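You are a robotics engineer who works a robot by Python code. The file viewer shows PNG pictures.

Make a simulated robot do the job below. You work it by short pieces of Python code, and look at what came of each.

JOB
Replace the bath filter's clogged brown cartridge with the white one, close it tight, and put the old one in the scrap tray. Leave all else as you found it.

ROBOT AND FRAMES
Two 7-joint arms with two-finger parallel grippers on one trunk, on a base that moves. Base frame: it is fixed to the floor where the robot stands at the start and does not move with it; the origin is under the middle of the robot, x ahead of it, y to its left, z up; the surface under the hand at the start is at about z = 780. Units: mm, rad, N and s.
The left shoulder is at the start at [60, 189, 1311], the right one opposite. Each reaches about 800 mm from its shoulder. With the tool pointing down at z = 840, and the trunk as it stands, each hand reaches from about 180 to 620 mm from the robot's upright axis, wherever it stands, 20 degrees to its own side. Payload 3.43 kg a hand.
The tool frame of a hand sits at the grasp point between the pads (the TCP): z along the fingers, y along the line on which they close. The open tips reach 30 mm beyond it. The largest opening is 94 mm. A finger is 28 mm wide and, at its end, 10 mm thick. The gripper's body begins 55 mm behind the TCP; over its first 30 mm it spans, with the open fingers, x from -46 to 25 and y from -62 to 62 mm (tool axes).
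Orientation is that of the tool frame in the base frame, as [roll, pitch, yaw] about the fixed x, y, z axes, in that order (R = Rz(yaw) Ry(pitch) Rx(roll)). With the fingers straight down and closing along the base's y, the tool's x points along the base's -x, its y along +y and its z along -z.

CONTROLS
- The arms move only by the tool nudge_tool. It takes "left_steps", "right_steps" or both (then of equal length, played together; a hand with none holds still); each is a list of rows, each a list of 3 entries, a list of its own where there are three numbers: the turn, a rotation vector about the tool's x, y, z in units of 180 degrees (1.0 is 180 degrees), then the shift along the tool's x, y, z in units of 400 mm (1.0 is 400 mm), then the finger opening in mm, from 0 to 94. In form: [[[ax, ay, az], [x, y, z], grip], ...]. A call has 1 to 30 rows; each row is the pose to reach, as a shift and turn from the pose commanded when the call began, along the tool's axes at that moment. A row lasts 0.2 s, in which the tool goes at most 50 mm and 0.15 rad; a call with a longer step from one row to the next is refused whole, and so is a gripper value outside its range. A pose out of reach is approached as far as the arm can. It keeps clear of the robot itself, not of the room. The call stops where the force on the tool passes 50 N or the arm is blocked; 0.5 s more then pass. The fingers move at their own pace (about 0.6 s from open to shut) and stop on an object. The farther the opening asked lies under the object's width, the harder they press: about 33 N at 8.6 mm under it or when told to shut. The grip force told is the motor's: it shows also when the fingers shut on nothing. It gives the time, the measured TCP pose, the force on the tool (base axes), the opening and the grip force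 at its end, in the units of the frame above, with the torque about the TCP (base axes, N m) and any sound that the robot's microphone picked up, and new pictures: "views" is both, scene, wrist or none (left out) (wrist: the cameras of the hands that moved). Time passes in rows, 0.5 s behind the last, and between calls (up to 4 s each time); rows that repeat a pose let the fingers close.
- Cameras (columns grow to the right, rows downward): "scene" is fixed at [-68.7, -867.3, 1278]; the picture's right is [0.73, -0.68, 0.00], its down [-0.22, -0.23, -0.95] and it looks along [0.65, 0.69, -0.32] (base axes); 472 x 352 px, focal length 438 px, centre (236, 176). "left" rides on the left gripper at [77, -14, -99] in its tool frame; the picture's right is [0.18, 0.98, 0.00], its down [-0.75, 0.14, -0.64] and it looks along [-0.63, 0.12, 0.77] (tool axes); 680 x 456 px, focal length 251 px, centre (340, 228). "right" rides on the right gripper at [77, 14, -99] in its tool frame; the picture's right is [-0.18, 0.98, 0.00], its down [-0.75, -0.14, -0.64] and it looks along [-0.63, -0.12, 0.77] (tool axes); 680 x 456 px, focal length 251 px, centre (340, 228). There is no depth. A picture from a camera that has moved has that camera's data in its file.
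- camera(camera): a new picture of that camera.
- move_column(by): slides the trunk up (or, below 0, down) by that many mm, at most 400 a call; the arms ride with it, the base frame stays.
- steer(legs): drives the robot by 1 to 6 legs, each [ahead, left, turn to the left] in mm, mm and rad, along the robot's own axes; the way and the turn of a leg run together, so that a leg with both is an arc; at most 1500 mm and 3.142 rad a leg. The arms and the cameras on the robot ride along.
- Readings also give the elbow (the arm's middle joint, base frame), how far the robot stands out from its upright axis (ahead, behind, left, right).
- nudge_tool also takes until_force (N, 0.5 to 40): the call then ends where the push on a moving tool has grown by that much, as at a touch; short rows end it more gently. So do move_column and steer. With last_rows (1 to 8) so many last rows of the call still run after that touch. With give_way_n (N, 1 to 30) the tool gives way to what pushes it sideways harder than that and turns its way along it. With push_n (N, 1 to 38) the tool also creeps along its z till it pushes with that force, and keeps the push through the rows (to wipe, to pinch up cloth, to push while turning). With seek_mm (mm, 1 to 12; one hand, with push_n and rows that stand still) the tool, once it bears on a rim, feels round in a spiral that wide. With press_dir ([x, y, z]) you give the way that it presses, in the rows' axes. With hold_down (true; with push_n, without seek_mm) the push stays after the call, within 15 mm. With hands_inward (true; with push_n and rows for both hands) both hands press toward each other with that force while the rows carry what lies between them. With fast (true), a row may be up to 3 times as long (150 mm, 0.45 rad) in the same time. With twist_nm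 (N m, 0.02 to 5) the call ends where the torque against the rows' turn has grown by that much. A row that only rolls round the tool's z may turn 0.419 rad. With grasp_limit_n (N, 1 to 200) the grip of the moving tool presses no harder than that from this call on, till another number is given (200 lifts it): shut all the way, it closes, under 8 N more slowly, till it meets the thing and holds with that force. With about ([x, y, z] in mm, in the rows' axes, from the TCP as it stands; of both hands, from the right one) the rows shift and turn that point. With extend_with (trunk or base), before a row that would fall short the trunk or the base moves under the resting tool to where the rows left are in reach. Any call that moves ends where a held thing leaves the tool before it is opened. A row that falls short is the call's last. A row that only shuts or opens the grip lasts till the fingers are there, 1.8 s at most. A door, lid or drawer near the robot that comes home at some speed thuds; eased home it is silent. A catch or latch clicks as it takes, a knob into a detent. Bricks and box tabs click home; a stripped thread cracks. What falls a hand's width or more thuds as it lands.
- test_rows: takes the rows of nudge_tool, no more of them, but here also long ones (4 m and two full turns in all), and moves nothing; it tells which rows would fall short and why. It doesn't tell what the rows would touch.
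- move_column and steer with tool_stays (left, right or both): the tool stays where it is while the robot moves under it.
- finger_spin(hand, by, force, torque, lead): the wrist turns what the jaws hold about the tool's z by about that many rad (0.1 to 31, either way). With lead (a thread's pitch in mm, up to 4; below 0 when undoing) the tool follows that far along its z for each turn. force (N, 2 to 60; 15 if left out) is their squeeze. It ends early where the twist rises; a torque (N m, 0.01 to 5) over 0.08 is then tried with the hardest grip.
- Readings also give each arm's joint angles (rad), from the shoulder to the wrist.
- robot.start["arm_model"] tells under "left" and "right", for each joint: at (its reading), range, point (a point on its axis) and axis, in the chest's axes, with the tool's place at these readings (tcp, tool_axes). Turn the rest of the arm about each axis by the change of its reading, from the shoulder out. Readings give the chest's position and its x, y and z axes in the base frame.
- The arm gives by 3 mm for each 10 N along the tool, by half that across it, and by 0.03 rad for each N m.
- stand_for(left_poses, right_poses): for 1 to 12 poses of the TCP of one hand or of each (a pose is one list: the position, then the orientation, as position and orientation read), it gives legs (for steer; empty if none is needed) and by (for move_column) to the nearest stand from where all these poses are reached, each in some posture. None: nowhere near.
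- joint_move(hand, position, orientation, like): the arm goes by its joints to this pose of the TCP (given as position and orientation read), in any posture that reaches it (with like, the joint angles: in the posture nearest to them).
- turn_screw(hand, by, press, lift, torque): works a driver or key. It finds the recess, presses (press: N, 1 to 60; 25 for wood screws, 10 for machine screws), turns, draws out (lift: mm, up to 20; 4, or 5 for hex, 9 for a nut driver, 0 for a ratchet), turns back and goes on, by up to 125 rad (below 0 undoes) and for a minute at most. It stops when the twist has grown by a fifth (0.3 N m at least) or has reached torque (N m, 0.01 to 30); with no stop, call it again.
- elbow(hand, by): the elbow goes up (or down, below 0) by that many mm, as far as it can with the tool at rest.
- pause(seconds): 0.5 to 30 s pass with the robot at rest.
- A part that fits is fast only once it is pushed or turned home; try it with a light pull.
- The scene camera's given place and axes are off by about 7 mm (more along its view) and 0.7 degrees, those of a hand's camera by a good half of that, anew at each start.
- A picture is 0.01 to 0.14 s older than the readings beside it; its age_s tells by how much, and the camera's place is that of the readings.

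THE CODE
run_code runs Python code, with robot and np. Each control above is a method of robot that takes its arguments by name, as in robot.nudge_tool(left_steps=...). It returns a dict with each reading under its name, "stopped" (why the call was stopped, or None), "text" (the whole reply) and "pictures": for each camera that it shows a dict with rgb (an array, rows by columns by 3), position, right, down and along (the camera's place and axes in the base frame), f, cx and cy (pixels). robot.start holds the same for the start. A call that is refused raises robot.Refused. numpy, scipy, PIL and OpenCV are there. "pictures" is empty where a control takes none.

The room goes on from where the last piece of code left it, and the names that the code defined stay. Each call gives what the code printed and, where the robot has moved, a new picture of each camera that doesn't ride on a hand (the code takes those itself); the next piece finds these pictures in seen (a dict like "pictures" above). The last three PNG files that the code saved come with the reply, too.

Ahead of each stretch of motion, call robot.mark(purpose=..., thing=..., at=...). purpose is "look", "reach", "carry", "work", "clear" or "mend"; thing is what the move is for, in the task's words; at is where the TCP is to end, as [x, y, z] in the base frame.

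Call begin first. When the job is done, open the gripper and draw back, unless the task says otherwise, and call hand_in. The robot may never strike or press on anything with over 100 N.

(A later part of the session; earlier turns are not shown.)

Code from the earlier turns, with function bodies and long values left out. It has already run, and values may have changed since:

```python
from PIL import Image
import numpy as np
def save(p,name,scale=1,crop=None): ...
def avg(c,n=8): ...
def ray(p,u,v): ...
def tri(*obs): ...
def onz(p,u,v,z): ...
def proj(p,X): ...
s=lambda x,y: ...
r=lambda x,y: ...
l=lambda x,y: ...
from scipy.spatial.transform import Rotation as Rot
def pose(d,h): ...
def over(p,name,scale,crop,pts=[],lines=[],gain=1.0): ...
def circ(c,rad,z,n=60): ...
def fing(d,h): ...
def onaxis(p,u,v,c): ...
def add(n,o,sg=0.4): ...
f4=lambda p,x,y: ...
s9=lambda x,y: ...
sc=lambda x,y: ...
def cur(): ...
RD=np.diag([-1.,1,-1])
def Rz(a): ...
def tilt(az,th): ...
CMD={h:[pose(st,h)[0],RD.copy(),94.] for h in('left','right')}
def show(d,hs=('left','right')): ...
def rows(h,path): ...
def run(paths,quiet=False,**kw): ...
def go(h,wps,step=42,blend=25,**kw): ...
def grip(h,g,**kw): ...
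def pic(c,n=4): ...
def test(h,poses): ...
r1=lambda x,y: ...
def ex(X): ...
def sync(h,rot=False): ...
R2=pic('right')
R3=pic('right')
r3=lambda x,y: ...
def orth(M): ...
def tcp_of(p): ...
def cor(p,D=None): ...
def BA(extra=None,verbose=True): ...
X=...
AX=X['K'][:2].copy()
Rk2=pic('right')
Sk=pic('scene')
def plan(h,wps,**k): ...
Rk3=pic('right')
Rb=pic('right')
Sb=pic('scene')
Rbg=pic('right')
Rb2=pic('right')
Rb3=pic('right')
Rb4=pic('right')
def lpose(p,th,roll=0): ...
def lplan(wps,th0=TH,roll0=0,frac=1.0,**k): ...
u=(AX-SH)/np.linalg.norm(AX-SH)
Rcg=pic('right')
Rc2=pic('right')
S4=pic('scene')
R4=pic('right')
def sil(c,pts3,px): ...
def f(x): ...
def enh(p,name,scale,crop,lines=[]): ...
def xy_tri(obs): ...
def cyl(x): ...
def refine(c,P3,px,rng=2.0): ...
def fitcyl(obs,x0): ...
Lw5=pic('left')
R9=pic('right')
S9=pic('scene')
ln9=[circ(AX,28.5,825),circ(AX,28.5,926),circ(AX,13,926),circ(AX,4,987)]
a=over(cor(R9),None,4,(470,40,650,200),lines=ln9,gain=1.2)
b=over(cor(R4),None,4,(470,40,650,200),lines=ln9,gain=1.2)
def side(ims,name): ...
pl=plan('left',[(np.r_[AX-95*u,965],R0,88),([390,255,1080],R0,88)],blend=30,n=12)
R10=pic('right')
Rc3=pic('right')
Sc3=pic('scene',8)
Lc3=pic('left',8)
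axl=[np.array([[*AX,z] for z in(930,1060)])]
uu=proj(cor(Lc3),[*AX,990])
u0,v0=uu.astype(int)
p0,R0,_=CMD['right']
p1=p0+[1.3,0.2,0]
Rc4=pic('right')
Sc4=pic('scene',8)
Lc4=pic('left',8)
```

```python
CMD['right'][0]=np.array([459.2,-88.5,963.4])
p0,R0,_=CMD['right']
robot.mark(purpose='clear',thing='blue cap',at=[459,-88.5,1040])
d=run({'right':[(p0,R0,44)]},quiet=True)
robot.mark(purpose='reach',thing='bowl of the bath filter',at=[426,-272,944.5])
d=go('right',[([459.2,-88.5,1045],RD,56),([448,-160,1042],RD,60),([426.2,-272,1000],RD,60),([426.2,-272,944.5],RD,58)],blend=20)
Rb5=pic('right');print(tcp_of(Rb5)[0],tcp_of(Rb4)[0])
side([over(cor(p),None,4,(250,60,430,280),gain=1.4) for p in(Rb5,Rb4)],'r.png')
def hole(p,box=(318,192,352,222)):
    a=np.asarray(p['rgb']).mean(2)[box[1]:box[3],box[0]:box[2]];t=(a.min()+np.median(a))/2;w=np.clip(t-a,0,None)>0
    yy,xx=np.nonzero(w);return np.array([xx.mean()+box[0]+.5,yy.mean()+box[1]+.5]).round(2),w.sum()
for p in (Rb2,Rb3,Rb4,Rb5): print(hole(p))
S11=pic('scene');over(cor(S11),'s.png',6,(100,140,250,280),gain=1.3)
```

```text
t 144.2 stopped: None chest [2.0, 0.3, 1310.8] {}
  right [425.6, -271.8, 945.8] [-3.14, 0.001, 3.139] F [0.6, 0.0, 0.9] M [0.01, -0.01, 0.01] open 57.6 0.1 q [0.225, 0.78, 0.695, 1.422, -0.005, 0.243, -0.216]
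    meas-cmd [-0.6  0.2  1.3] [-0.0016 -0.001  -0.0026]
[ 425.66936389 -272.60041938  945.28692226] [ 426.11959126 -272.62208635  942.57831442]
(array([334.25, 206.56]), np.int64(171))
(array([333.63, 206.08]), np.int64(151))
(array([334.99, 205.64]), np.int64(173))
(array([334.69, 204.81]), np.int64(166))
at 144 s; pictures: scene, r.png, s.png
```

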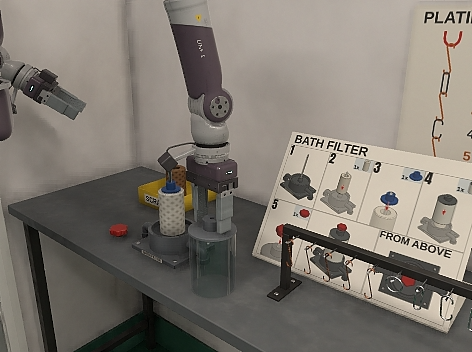

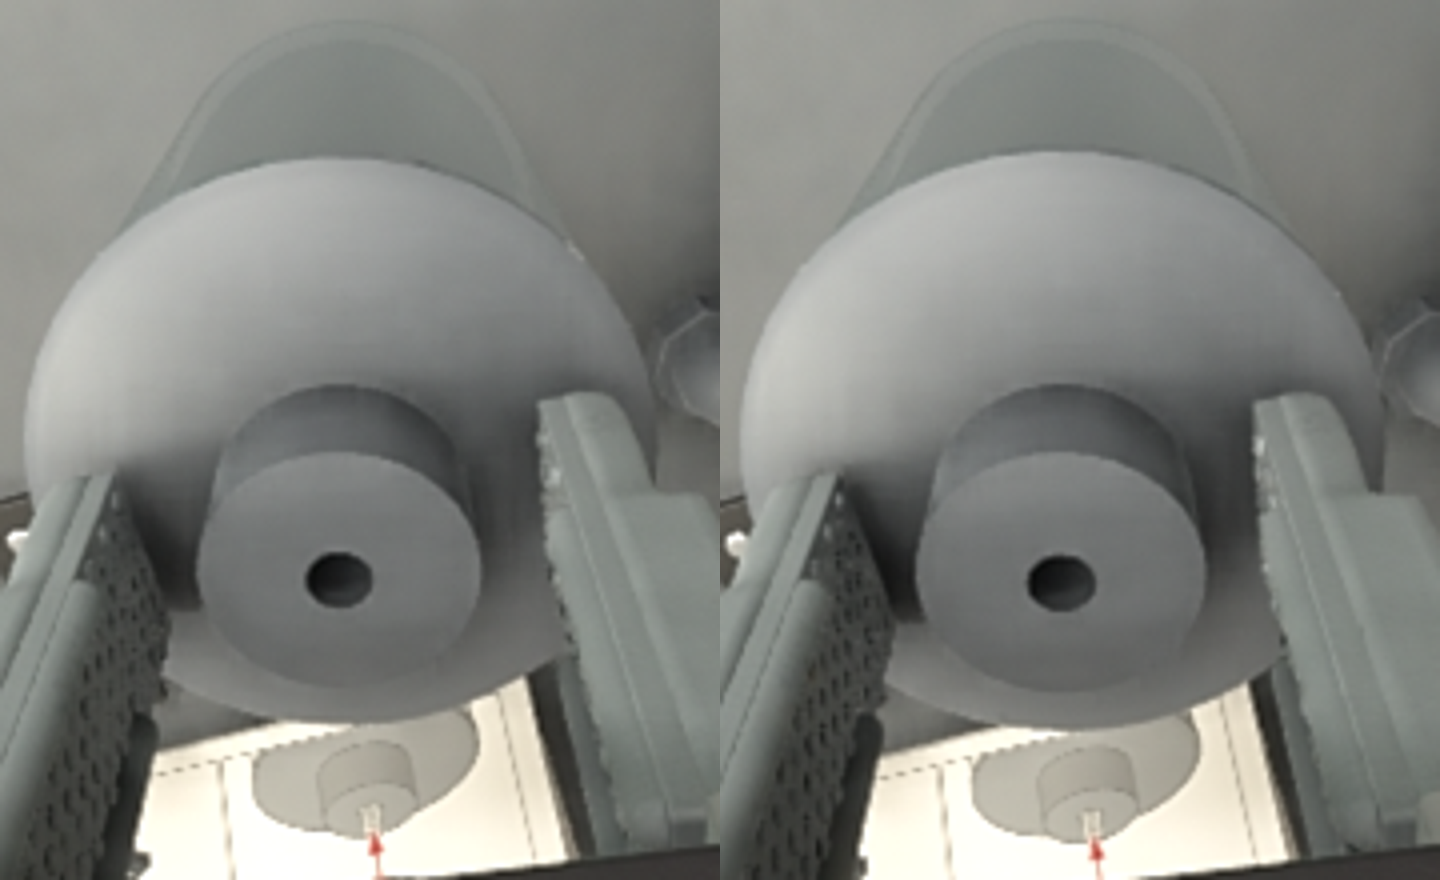

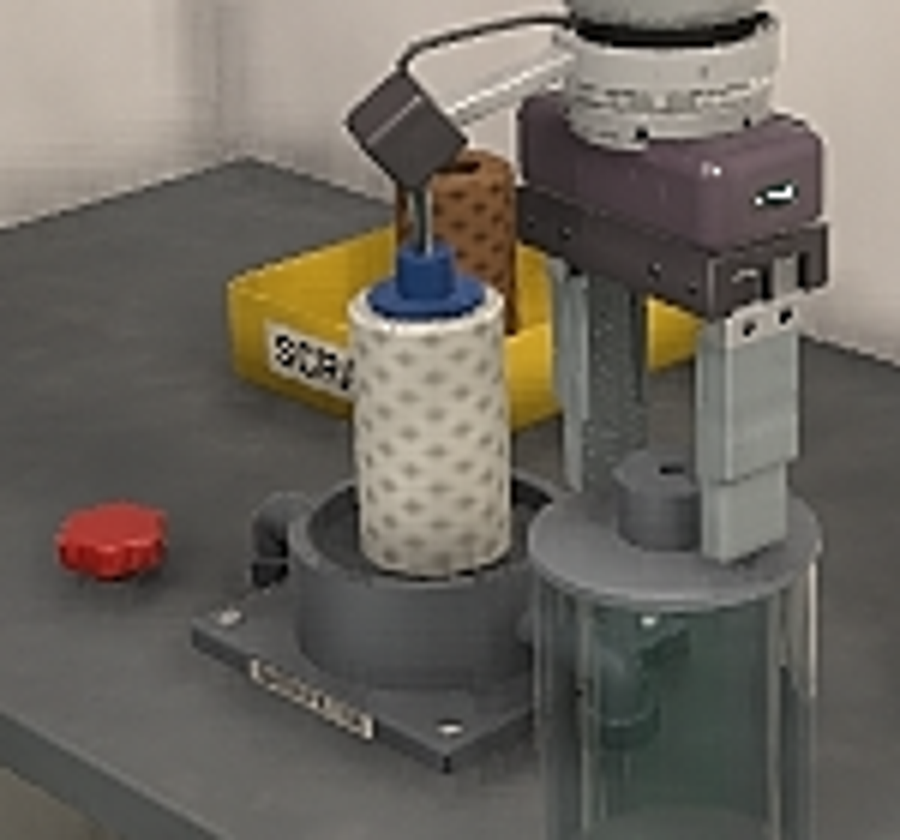

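```python
p0,R0,_=CMD['right']
d=run({'right':[(p0+[-0.2,0,-0.7],R0,0)]});BG2=d
Rb6=pic('right');print(hole(Rb6))
robot.mark(purpose='carry',thing='bowl of the bath filter',at=[458.8,-88.6,987.5])
d=go('right',[[426,-272,1090],[440,-200,1180],[458.8,-88.6,1182]],blend=45)
d=go('right',[[458.8,-88.6,1033]],step=28)
Rb7=pic('right',8);Sb7=pic('scene',8);Lb7=pic('left',8);print(tcp_of(Rb7)[0],hole(Rb7))
dz=45.5
lb=[circ(AX,47,953.6+dz),circ(AX,46,822.5+dz),circ(AX,19,974.6+dz),circ(AX,48,833),circ(AX,56,833)]
over(cor(Rb7),'r.png',4,(230,30,450,260),lines=lb,pts=[X[k] for k in 'ABCD'],gain=1.4)
over(cor(Sb7),'s.png',9,(135,135,210,250),lines=lb,gain=1.4)
over(cor(Lb7),'l.png',6,(80,0,260,160),lines=lb,gain=1.1)
```

```text
t 145.3 stopped: None chest [2.3, 0.5, 1310.8] {}
  right [425.4, -273.2, 943.6] [-3.137, -0.002, 3.139] F [-0.4, 0.2, -0.5] M [-0.02, 0.04, -0.01] open 37.2 33.8 q [0.225, 0.784, 0.693, 1.417, -0.012, 0.246, -0.209]
    meas-cmd [-0.6 -1.2 -0.2] [-0.0046  0.002  -0.0026]
(array([333.93, 204.92]), np.int64(161))
t 147.8 stopped: None chest [2.1, 2.0, 1310.8] {}
  right [458.1, -89.9, 1183.3] [-3.139, 0.003, 3.138] F [-0.1, 0.6, -2.0] M [0.0, -0.01, 0.0] open 37.2 32.8 q [-0.246, 0.337, 0.438, 1.557, -0.003, 0.806, 0.253]
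    meas-cmd [-0.7 -1.3  1.3] [-0.0026 -0.003  -0.0036]
t 149.7 stopped: None chest [2.5, 2.0, 1310.8] {}
  right [459.0, -90.2, 1032.3] [-3.14, 0.003, 3.138] F [0.5, -0.3, -1.9] M [0.03, -0.05, 0.04] open 37.2 33.2 q [-0.243, 0.627, 0.583, 1.457, -0.005, 0.468, 0.251]
    meas-cmd [ 0.2 -1.6 -0.7] [-0.0016 -0.003  -0.0036]
[ 459.08166571  -90.15322096 1032.6431618 ] (array([334.25, 205.47]), np.int64(171))
at 150 s; pictures: scene, r.png, s.png, l.png
```

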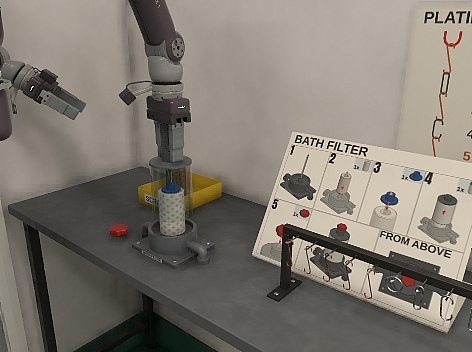

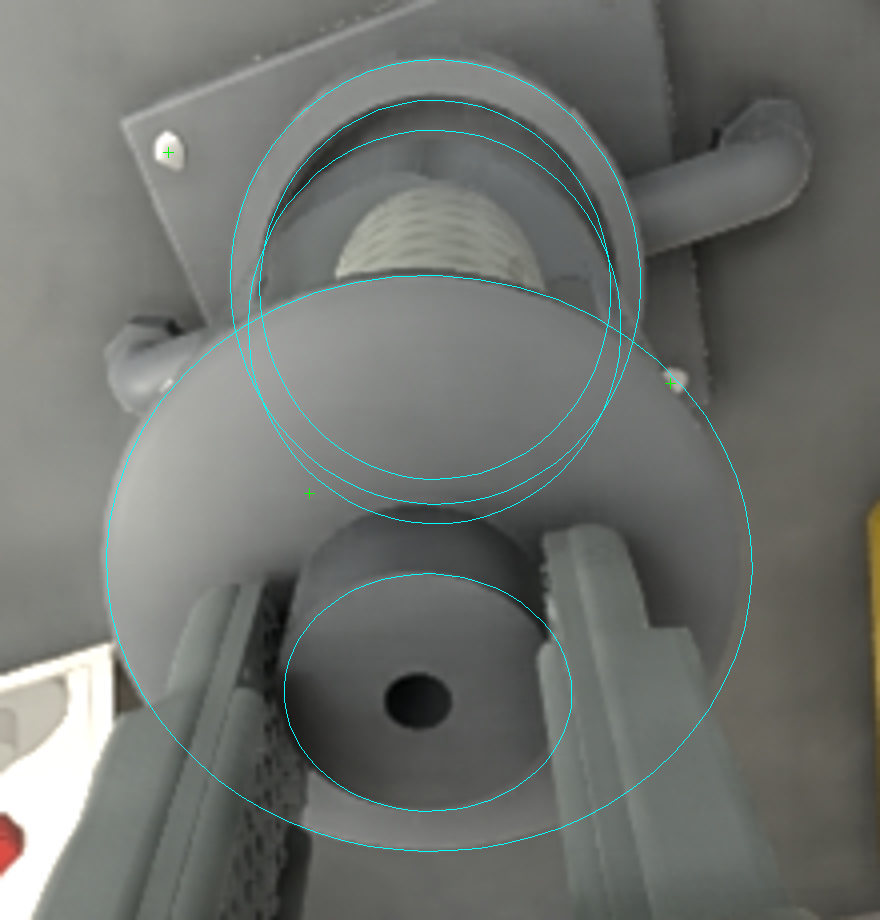

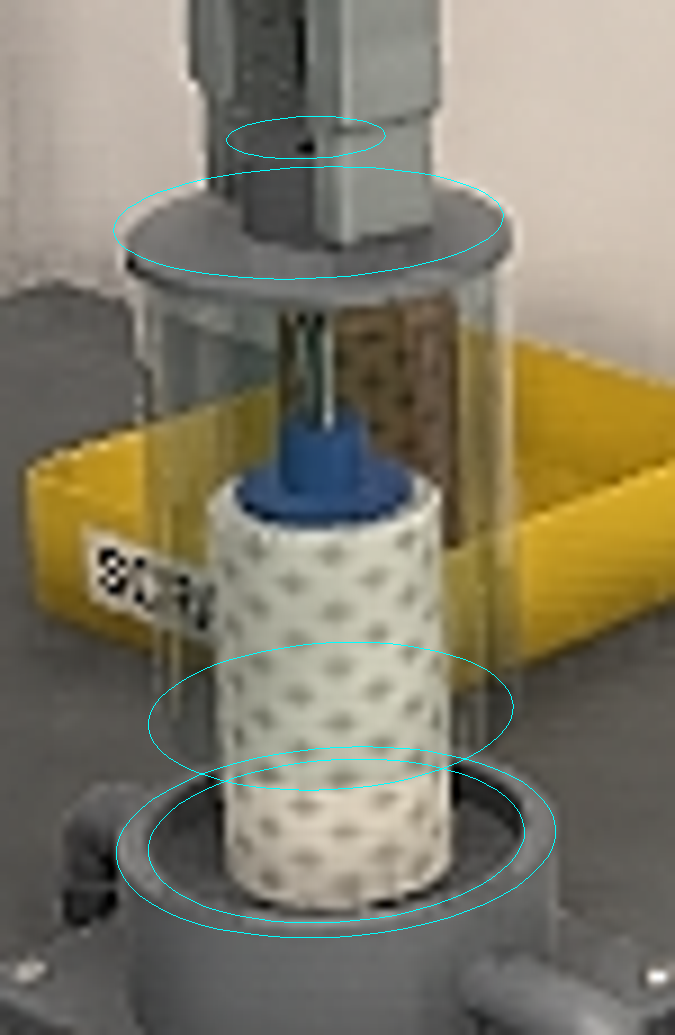

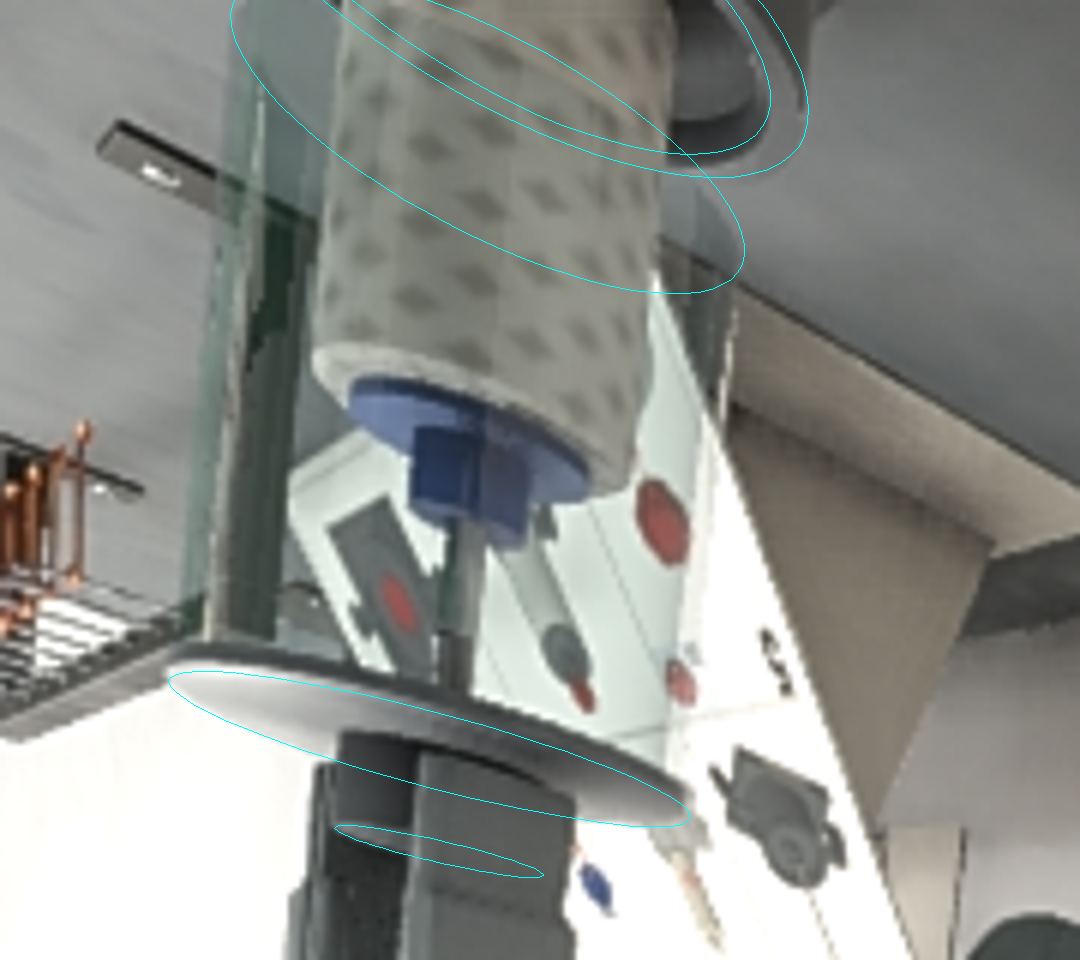

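```python
p0,R0,_=CMD['right']
p1=p0+[-0.9,1.5,0]
d=run({'right':[(p1+[0,0,-z],R0,0) for z in (2,4,6,8,10,13,17,22,27,30,32,34,36,38,40,42,44,46,48,50,52)]},until_force=9)
Rb8=pic('right',8);Sb8=pic('scene',8);Lb8=pic('left',8);print(tcp_of(Rb8)[0])
side([over(cor(p),None,4,(250,50,430,270),gain=1.4) for p in(Rb8,Rbg)],'r.png')
side([over(cor(p),None,8,(135,150,210,260),gain=1.4) for p in(Sb8,Sb)],'s.png')
over(cor(Lb8),'l.png',6,(80,0,260,160),gain=1.1)
```

```text
t 154.2 stopped: stopped in row 20 (right hand): the force on the tool changed by as much as was asked; the commanded pose now lies on the row's line, as far along as the tool got chest [2.3, 2.1, 1310.7] {}
  right [458.5, -87.2, 989.6] [-3.14, 0.003, 3.138] F [1.1, 0.5, -0.7] M [0.01, -0.03, -0.02] open 37.2 33.2 q [-0.248, 0.74, 0.604, 1.391, -0.005, 0.401, 0.257]
    meas-cmd [ 0.6 -0.1  8.6] [-0.0016 -0.003  -0.0036]
[458.10807278 -87.43914137 990.0265622 ]
at 154 s; pictures: scene, r.png, s.png, l.png
```

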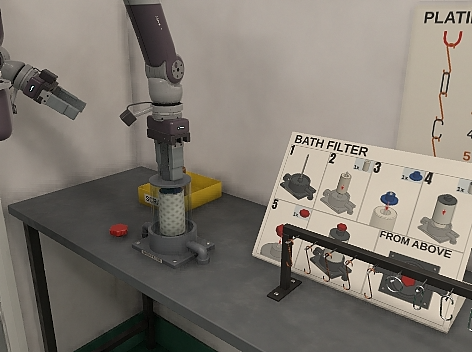

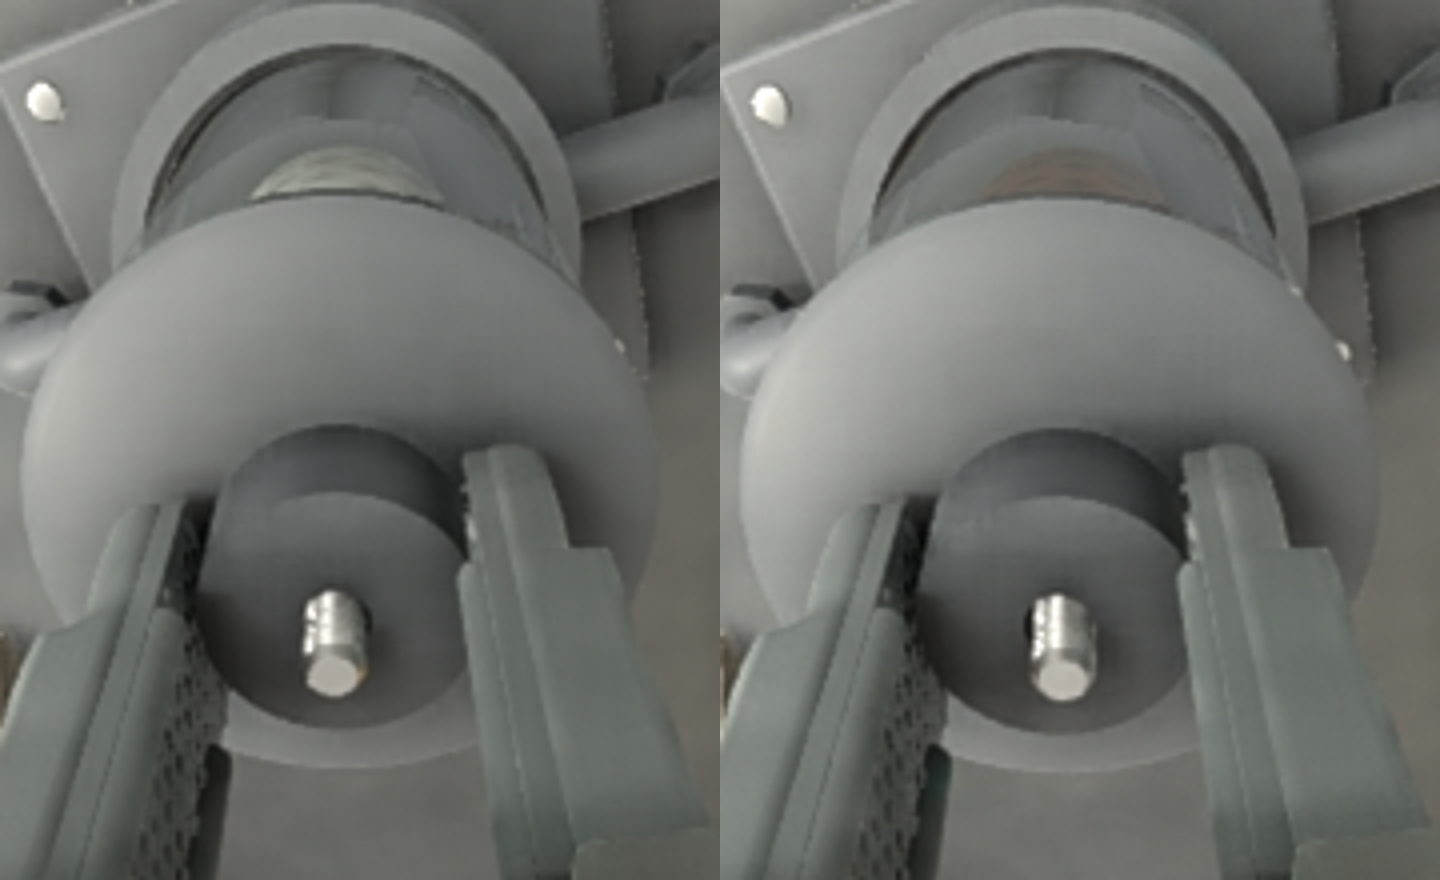

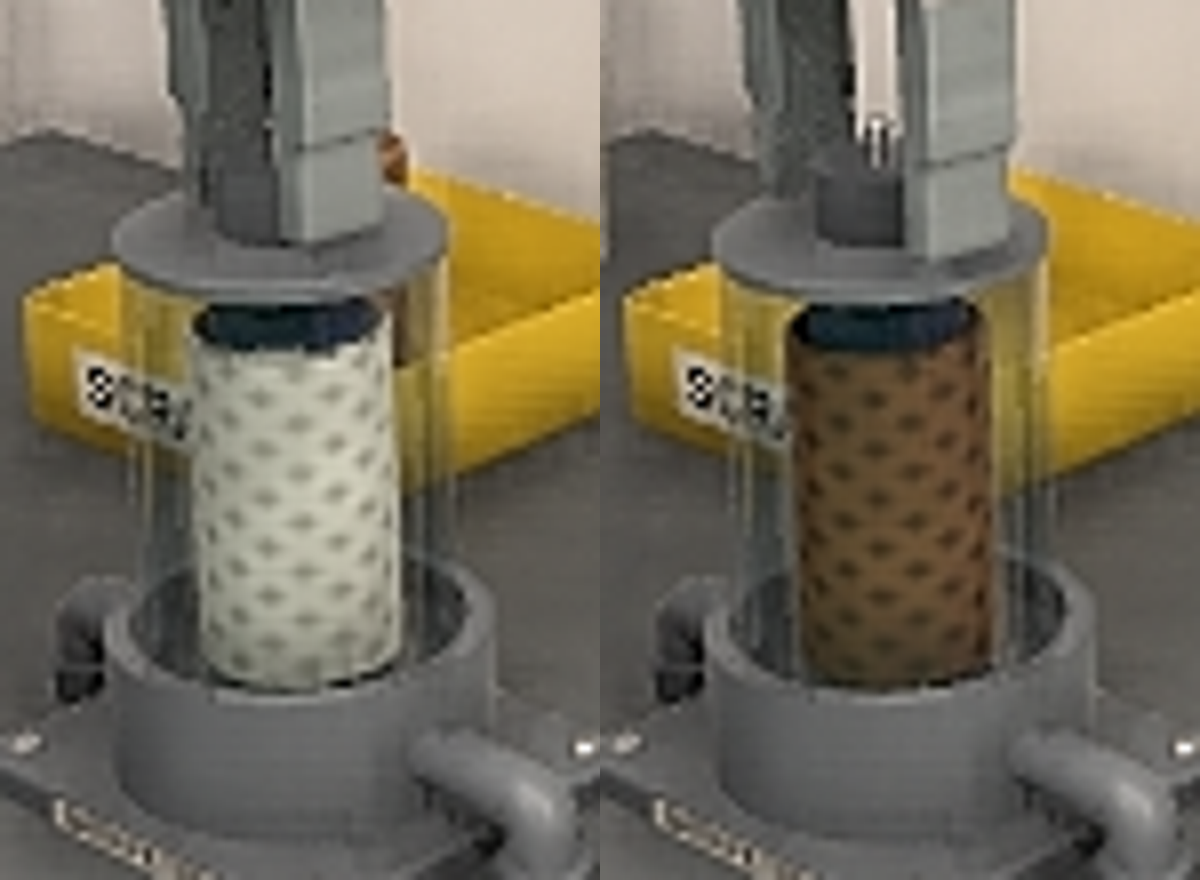

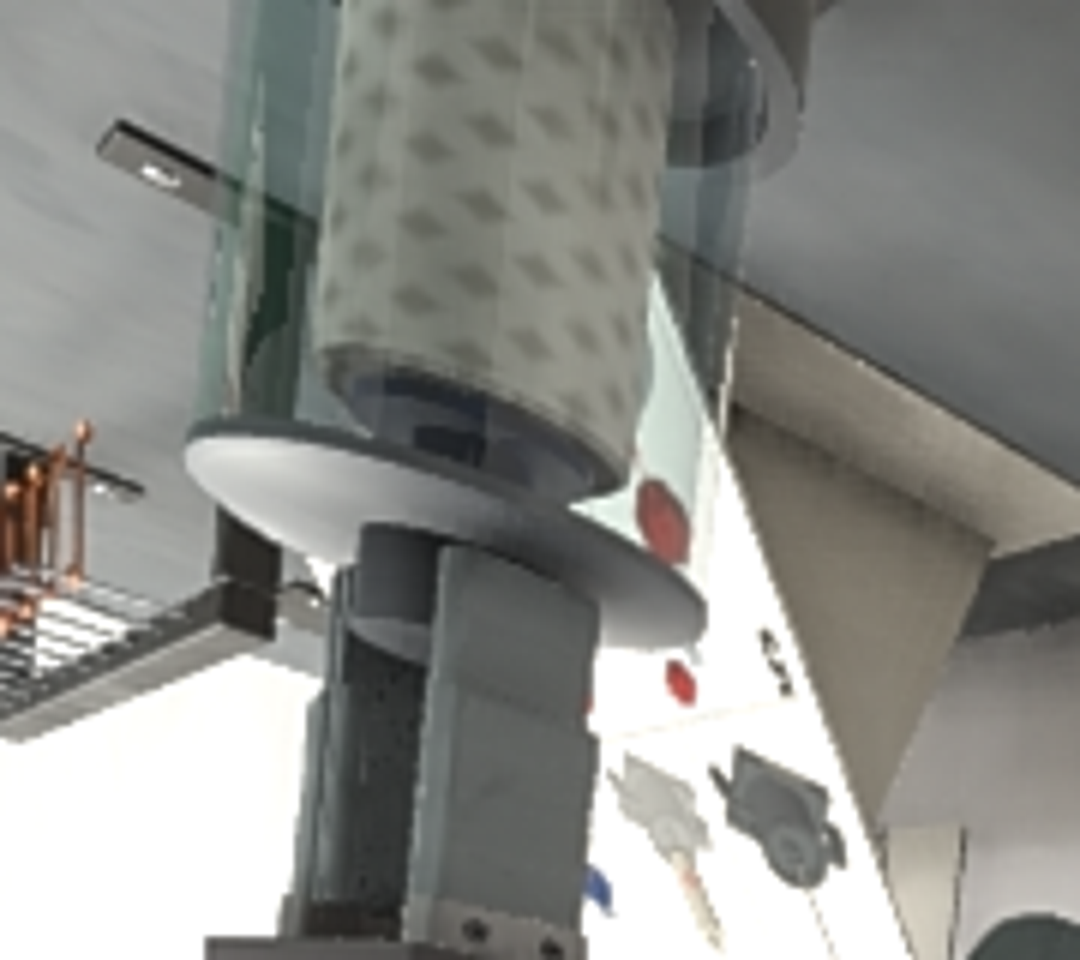

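```python
def redc(p,box):
    a=np.asarray(p['rgb'],float)[box[1]:box[3],box[0]:box[2]];w=np.clip((a[...,0]-a[...,1])/(a.sum(2)+20)-0.1,0,0.15)
    yy,xx=np.mgrid[box[1]:box[3],box[0]:box[2]]+.5;return np.array([(w*xx).sum(),(w*yy).sum()])/w.sum(),w.sum()/.15
print(redc(Sb,(90,210,140,250)),redc(Sb8,(90,210,140,250)))
CMD['right'][0]=np.array([458.0,-87.3,989.3])
p0,R0,_=CMD['right']
robot.mark(purpose='clear',thing='bowl of the bath filter',at=[458,-88,1040])
d=run({'right':[(p0+[0,-0.7,-0.5],R0,58)]},quiet=True)
Rb9=pic('right')
robot.mark(purpose='reach',thing='red knob of the bath filter',at=[396,55.7,813])
d=go('right',[([458,-88,1045],RD,62),[405,35,1035],[396,55.7,960],([396,55.7,845],RD,62)],blend=22)
Rk4=pic('right');S12=pic('scene',8);L12=pic('left',8);print(tcp_of(Rk4)[0],tcp_of(Rk3)[0],tcp_of(Rk2)[0])
KP=np.array([396,55.7])
side([over(cor(p),None,4,(250,100,430,270),lines=[circ(KP,22.5,800)],gain=1.4) for p in(Rk4,Rk3)],'r.png')
side([over(cor(p),None,4,(250,50,430,270),gain=1.4) for p in(Rb9,Rb)],'r0.png')
side([over(cor(p),None,12,(145,150,200,200),gain=1.4) for p in(S12,Sk)],'s.png')
```

```text
(array([118.89585939, 230.31510579]), np.float64(191.38151441412296)) (array([118.89059778, 230.31443315]), np.float64(190.88590677875175))
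t 157.4 stopped: None chest [1.3, 1.9, 1310.6] {}
  right [396.6, 55.6, 845.8] [-3.137, 0.001, 3.138] F [0.1, 0.3, 0.8] M [0.0, 0.0, 0.02] open 61.9 0.1 q [-0.63, 1.227, 0.562, 1.035, -0.012, 0.319, 0.644]
    meas-cmd [ 0.6 -0.1  0.8] [-0.0046 -0.001  -0.0036]
[396.52485364  55.20008598 844.99341018] [396.77605894  55.83968136 812.82473883] [396.59154098  55.65413438 812.717687  ]
at 157 s; pictures: scene, r.png, r0.png, s.png
```

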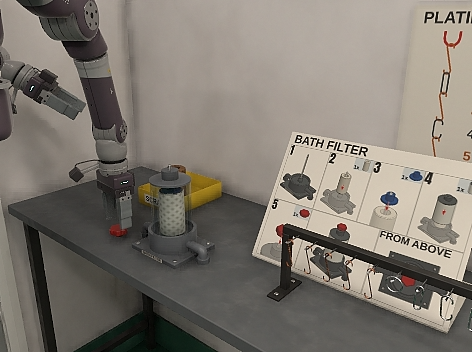

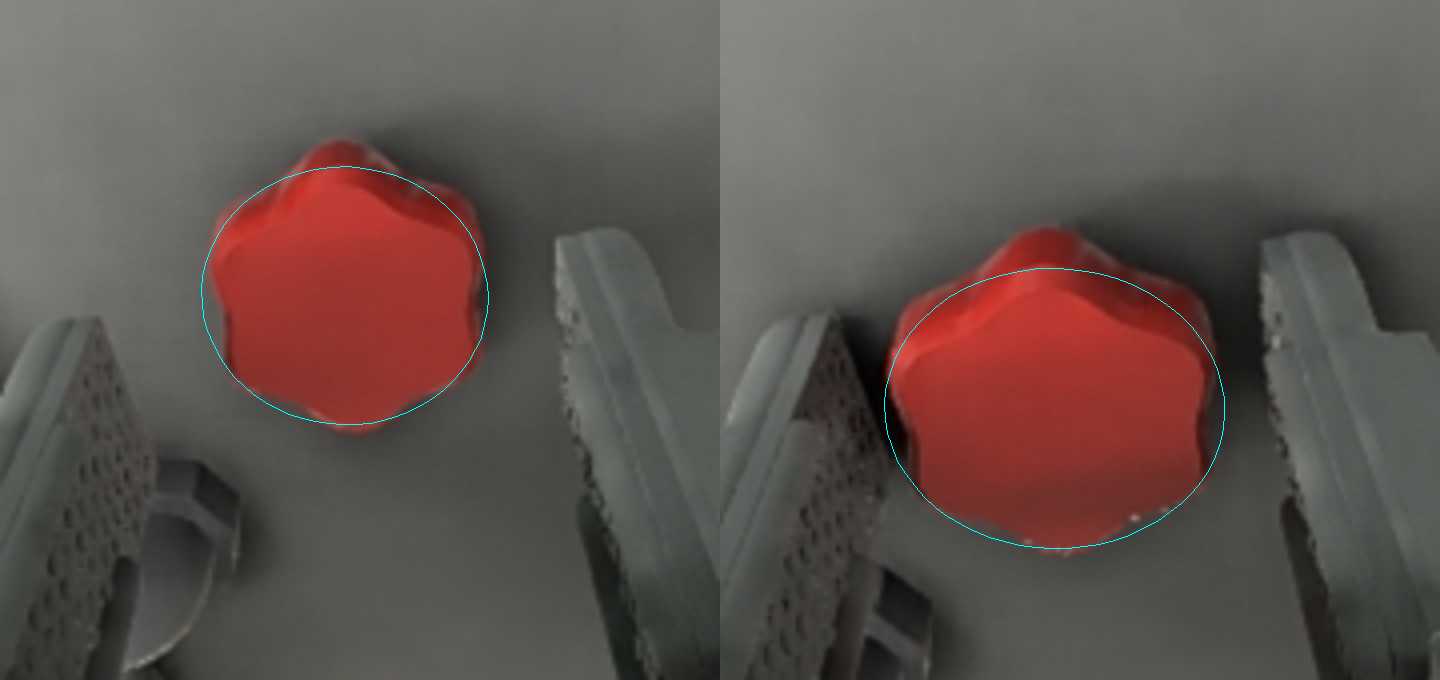

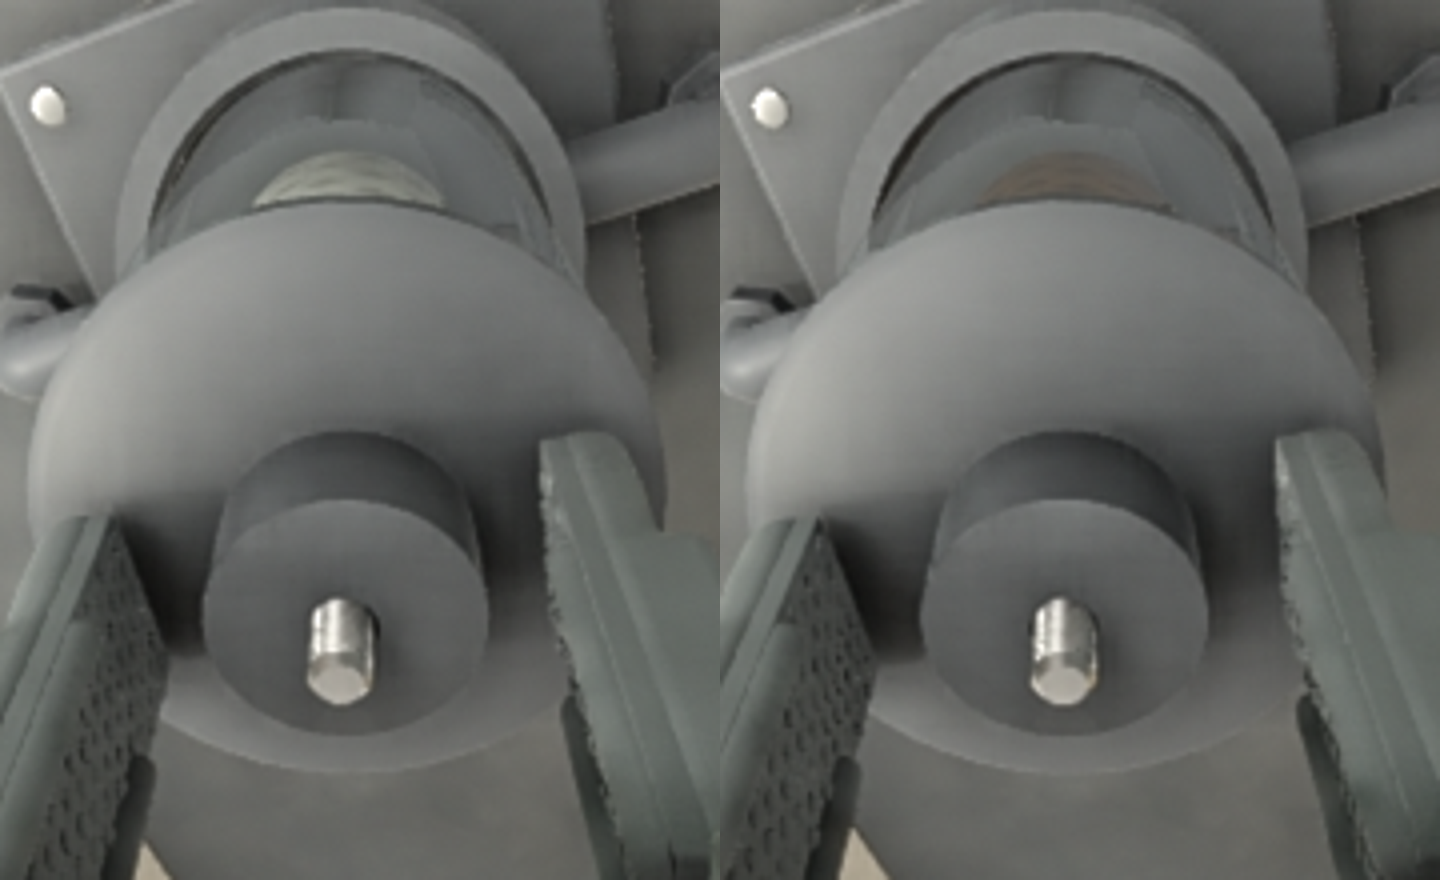

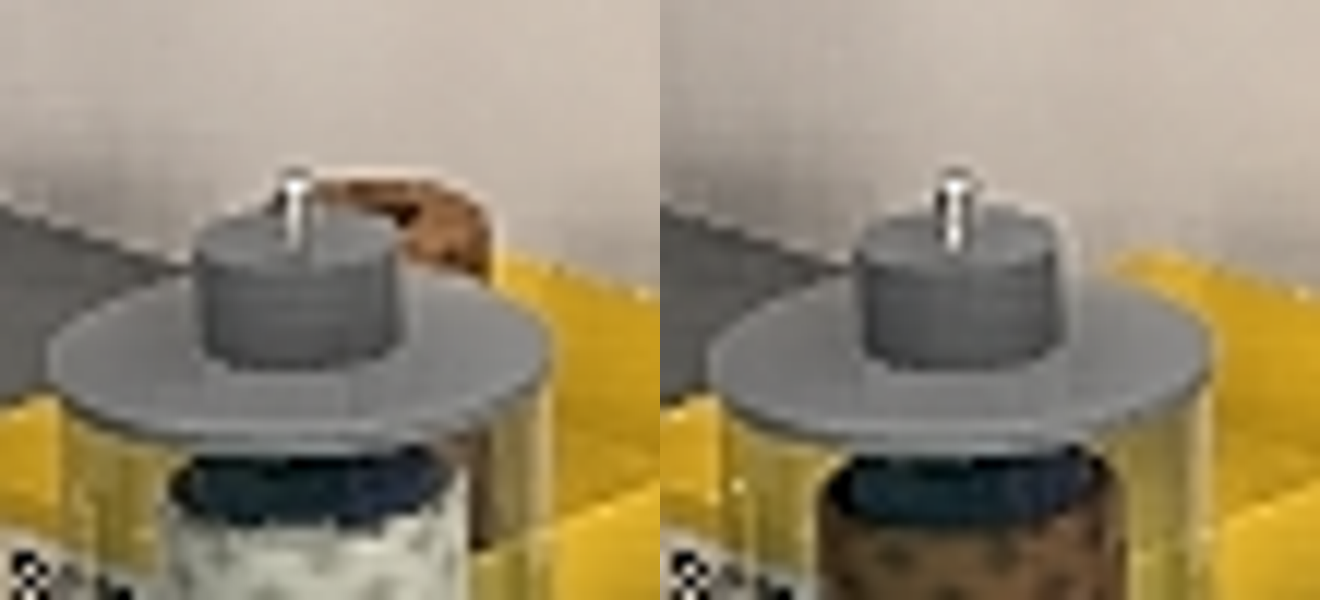

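```python
pth=plan('right',[([396.8,56.0,812.6],RD,56)],step=20)
pth.append((pth[-1][0],pth[-1][1],0))
d=run({'right':pth});KG=d
Rk5=pic('right');print(tcp_of(Rk5)[0])
for p in (R2,R3,Rk2,Rk5): print(redc(p,(280,140,390,250)))
side([over(cor(p),None,4,(250,100,430,270),lines=[circ(tcp_of(p)[0],22.5,tcp_of(p)[0][2]-12.5)],gain=1.4) for p in(Rk5,Rk2)],'r.png')
```

```text
t 159.2 stopped: None chest [1.3, 2.1, 1310.6] {}
  right [397.6, 55.2, 812.2] [-3.139, 0.002, 3.136] F [0.0, 1.0, -0.5] M [0.01, 0.0, 0.02] open 42.8 33.1 q [-0.628, 1.36, 0.522, 0.932, -0.01, 0.326, 0.644]
    meas-cmd [ 0.8 -0.8 -0.4] [-0.0026 -0.002  -0.0056]
[397.37336496  55.76711155 812.33968983]
(array([334.33210876, 199.79011218]), np.float64(4622.714099165106))
(array([333.96763191, 198.70189676]), np.float64(4841.26377041309))
(array([333.48938019, 198.76726363]), np.float64(4745.258437708931))
(array([333.3613668 , 197.82906833]), np.float64(4855.292348131572))
at 159 s; pictures: scene, r.png
```

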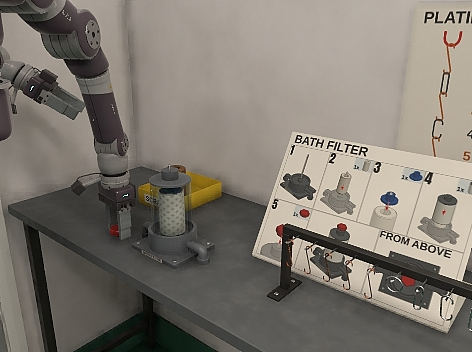

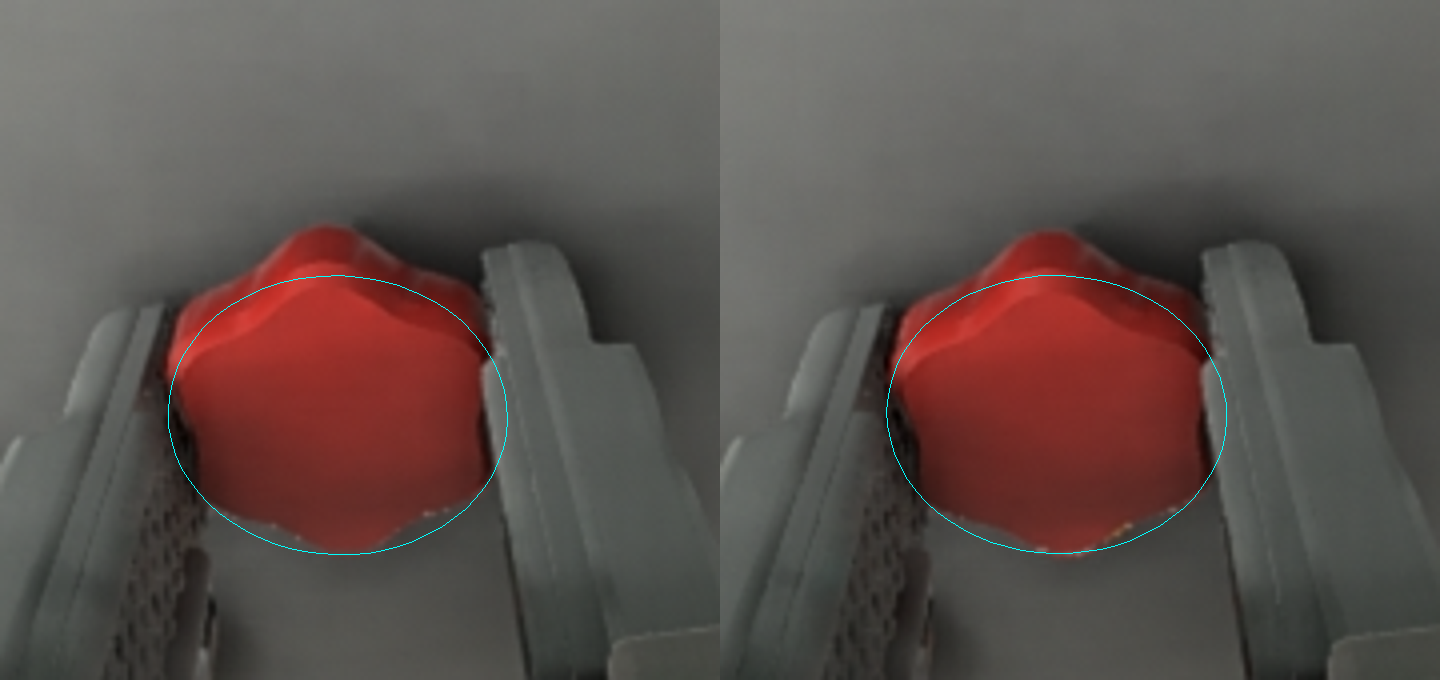

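```python
robot.mark(purpose='carry',thing='red knob of the bath filter',at=[457.5,-88,1013])
d=go('right',[([397,56,900],RD,0),([400,48,1035],Rz(0.5)@RD),([457.3,-87.6,1050],Rz(2.7)@RD),([457.3,-87.6,1027],Rz(2.83)@RD)],blend=26)
Rk6=pic('right',8);S13=pic('scene',8);L13=pic('left',8);print(tcp_of(Rk6)[0],tcp_of(R3)[0])
side([over(cor(p),None,4,(250,40,430,270),lines=[circ(AX,47,953.6)],pts=[X[k] for k in 'BD'],gain=1.4) for p in(Rk6,R3)],'r.png')
kl=axl+[circ(AX,22.5,1014.5),circ(AX,22.5,1002.5)]
side([over(cor(S13),None,14,(150,135,190,190),lines=kl,gain=1.3),over(cor(L13),None,11,(u0-35,v0-25,u0+35,v0+45),lines=kl,gain=1.1)],'s.png')
```

```text
t 164.7 stopped: None chest [1.5, 1.4, 1310.6] {}
  right [457.5, -87.3, 1027.2] [-3.141, -0.007, -0.319] F [-0.1, -0.6, -0.6] M [0.02, 0.0, 0.01] open 42.8 32.6 q [-0.25, 0.635, 0.593, 1.452, -0.007, 0.452, -2.566]
    meas-cmd [0.2 0.3 0.2] [-0.0016 -0.0068 -0.0074]
[ 457.61621249  -87.85570893 1027.1284224 ] [ 457.68878315  -88.68406914 1019.32034359]
at 165 s; pictures: scene, r.png, s.png
```

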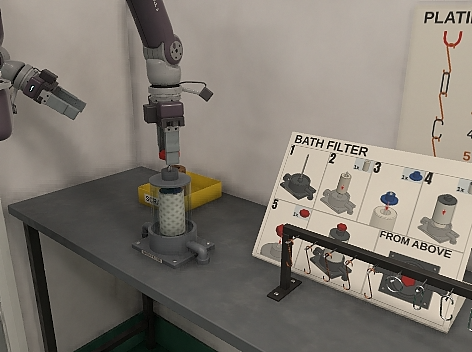

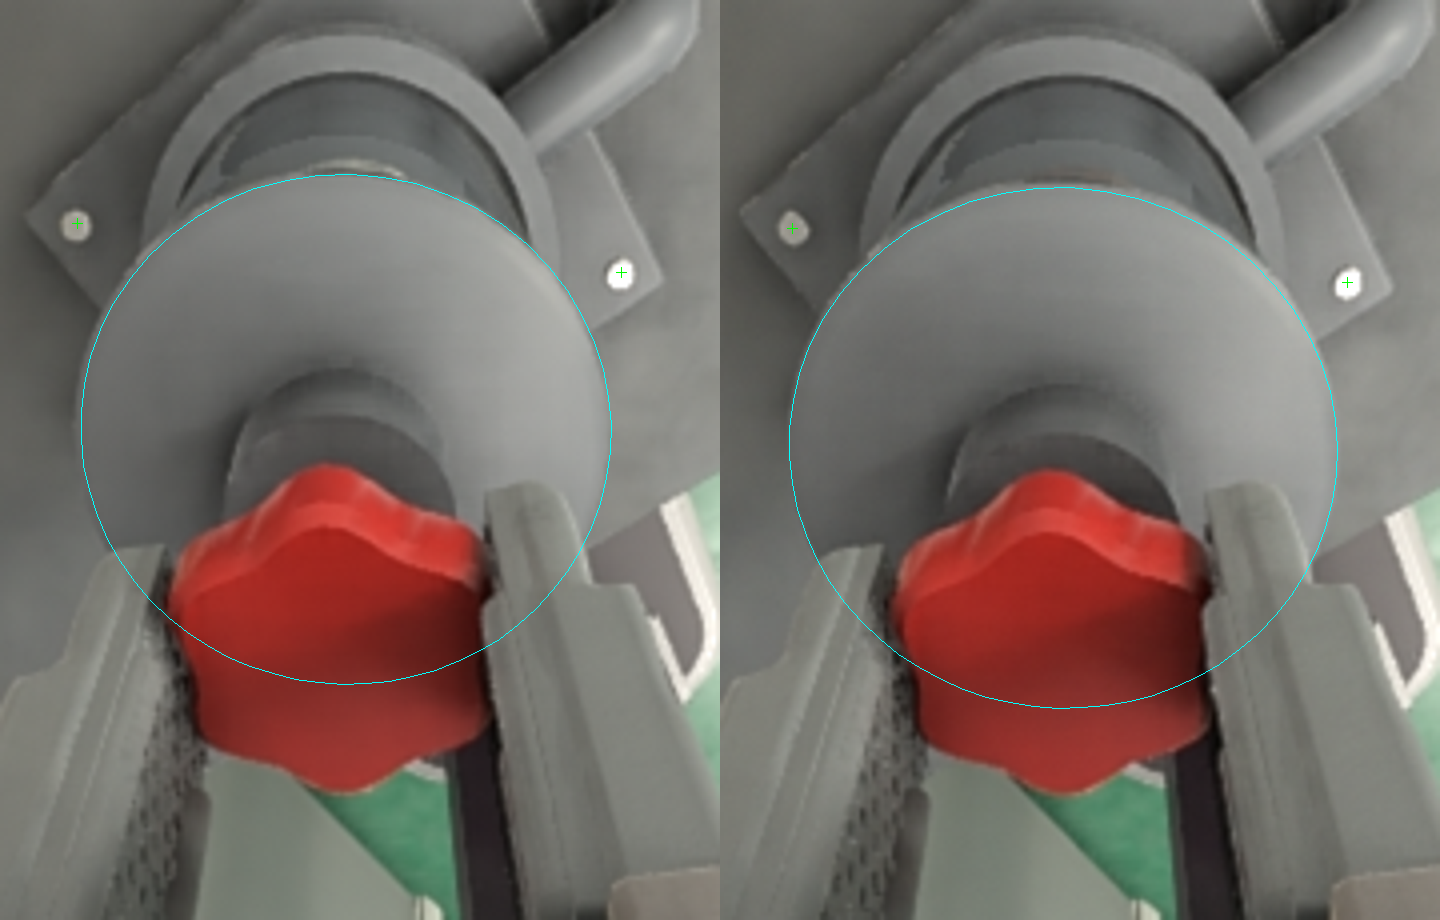

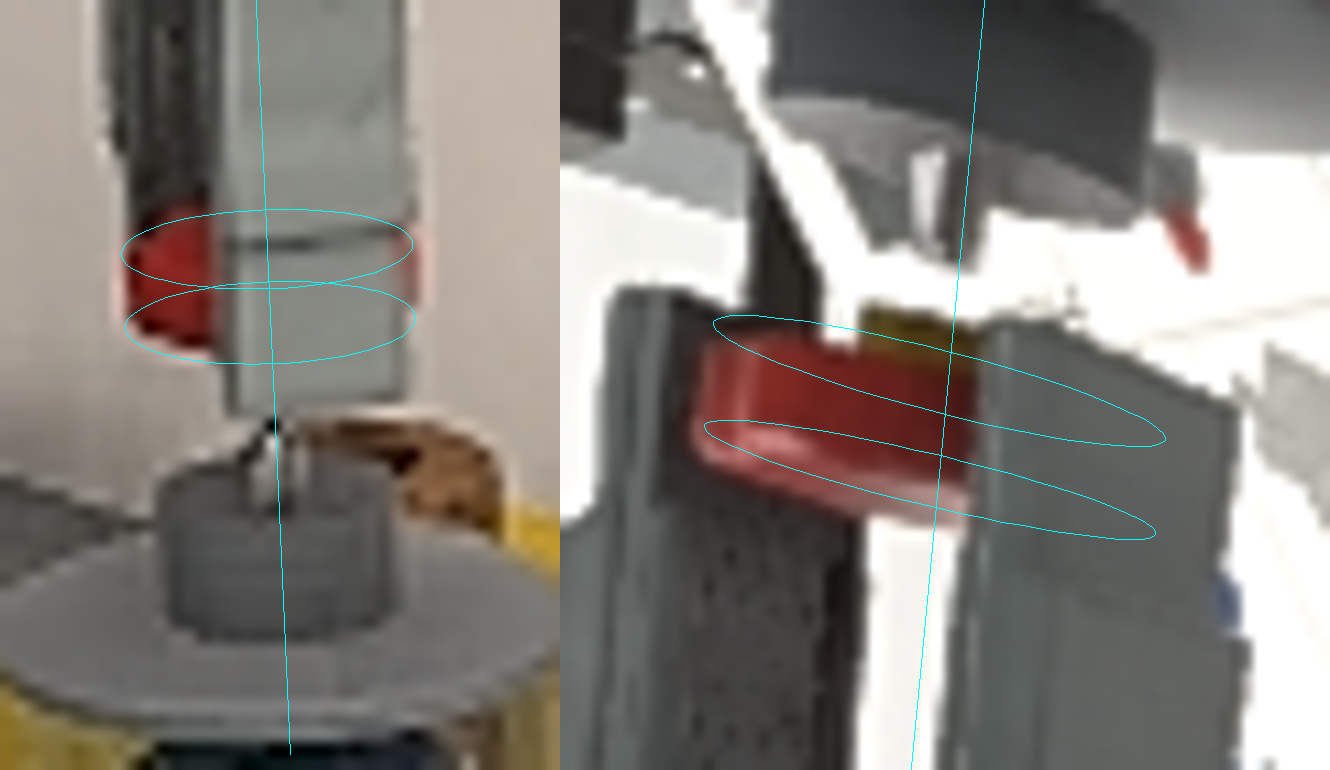

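```python
CMD['right'][1]=Rot.from_rotvec([-0.002,-0.004,0]).as_matrix()@CMD['right'][1]
p0=CMD['right'][0]+[-0.1,-0.4,0];RK=Rz(2.83)@RD
d=run({'right':[(p0+[0,0,-z],RK,0) for z in (2,4,6,7.5,9,10.5,12,13.5,15,16.5,18)]},until_force=5)
Rk7=pic('right',8);S14=pic('scene',8);L14=pic('left',8);print(tcp_of(Rk7)[0])
side([over(cor(S14),None,14,(150,135,190,190),gain=1.3),over(cor(L14),None,11,(u0-35,v0-25,u0+35,v0+45),gain=1.1)],'s.png')
```

```text
t 167.3 stopped: stopped in row 11 (right hand): the force on the tool changed by as much as was asked; the commanded pose now lies on the row's line, as far along as the tool got chest [1.2, 1.4, 1310.6] {}
  right [456.6, -88.3, 1013.0] [3.141, 0.002, -0.317] F [-0.6, 0.2, -1.0] M [0.01, 0.04, 0.0] open 42.8 32.9 q [-0.248, 0.677, 0.597, 1.428, 0.005, 0.442, -2.581]
    meas-cmd [-0.6 -0.3  4. ] [ 0.0001  0.0021 -0.0054]
[ 456.86603605  -88.49365435 1012.58332277]
at 167 s; pictures: scene, s.png
```

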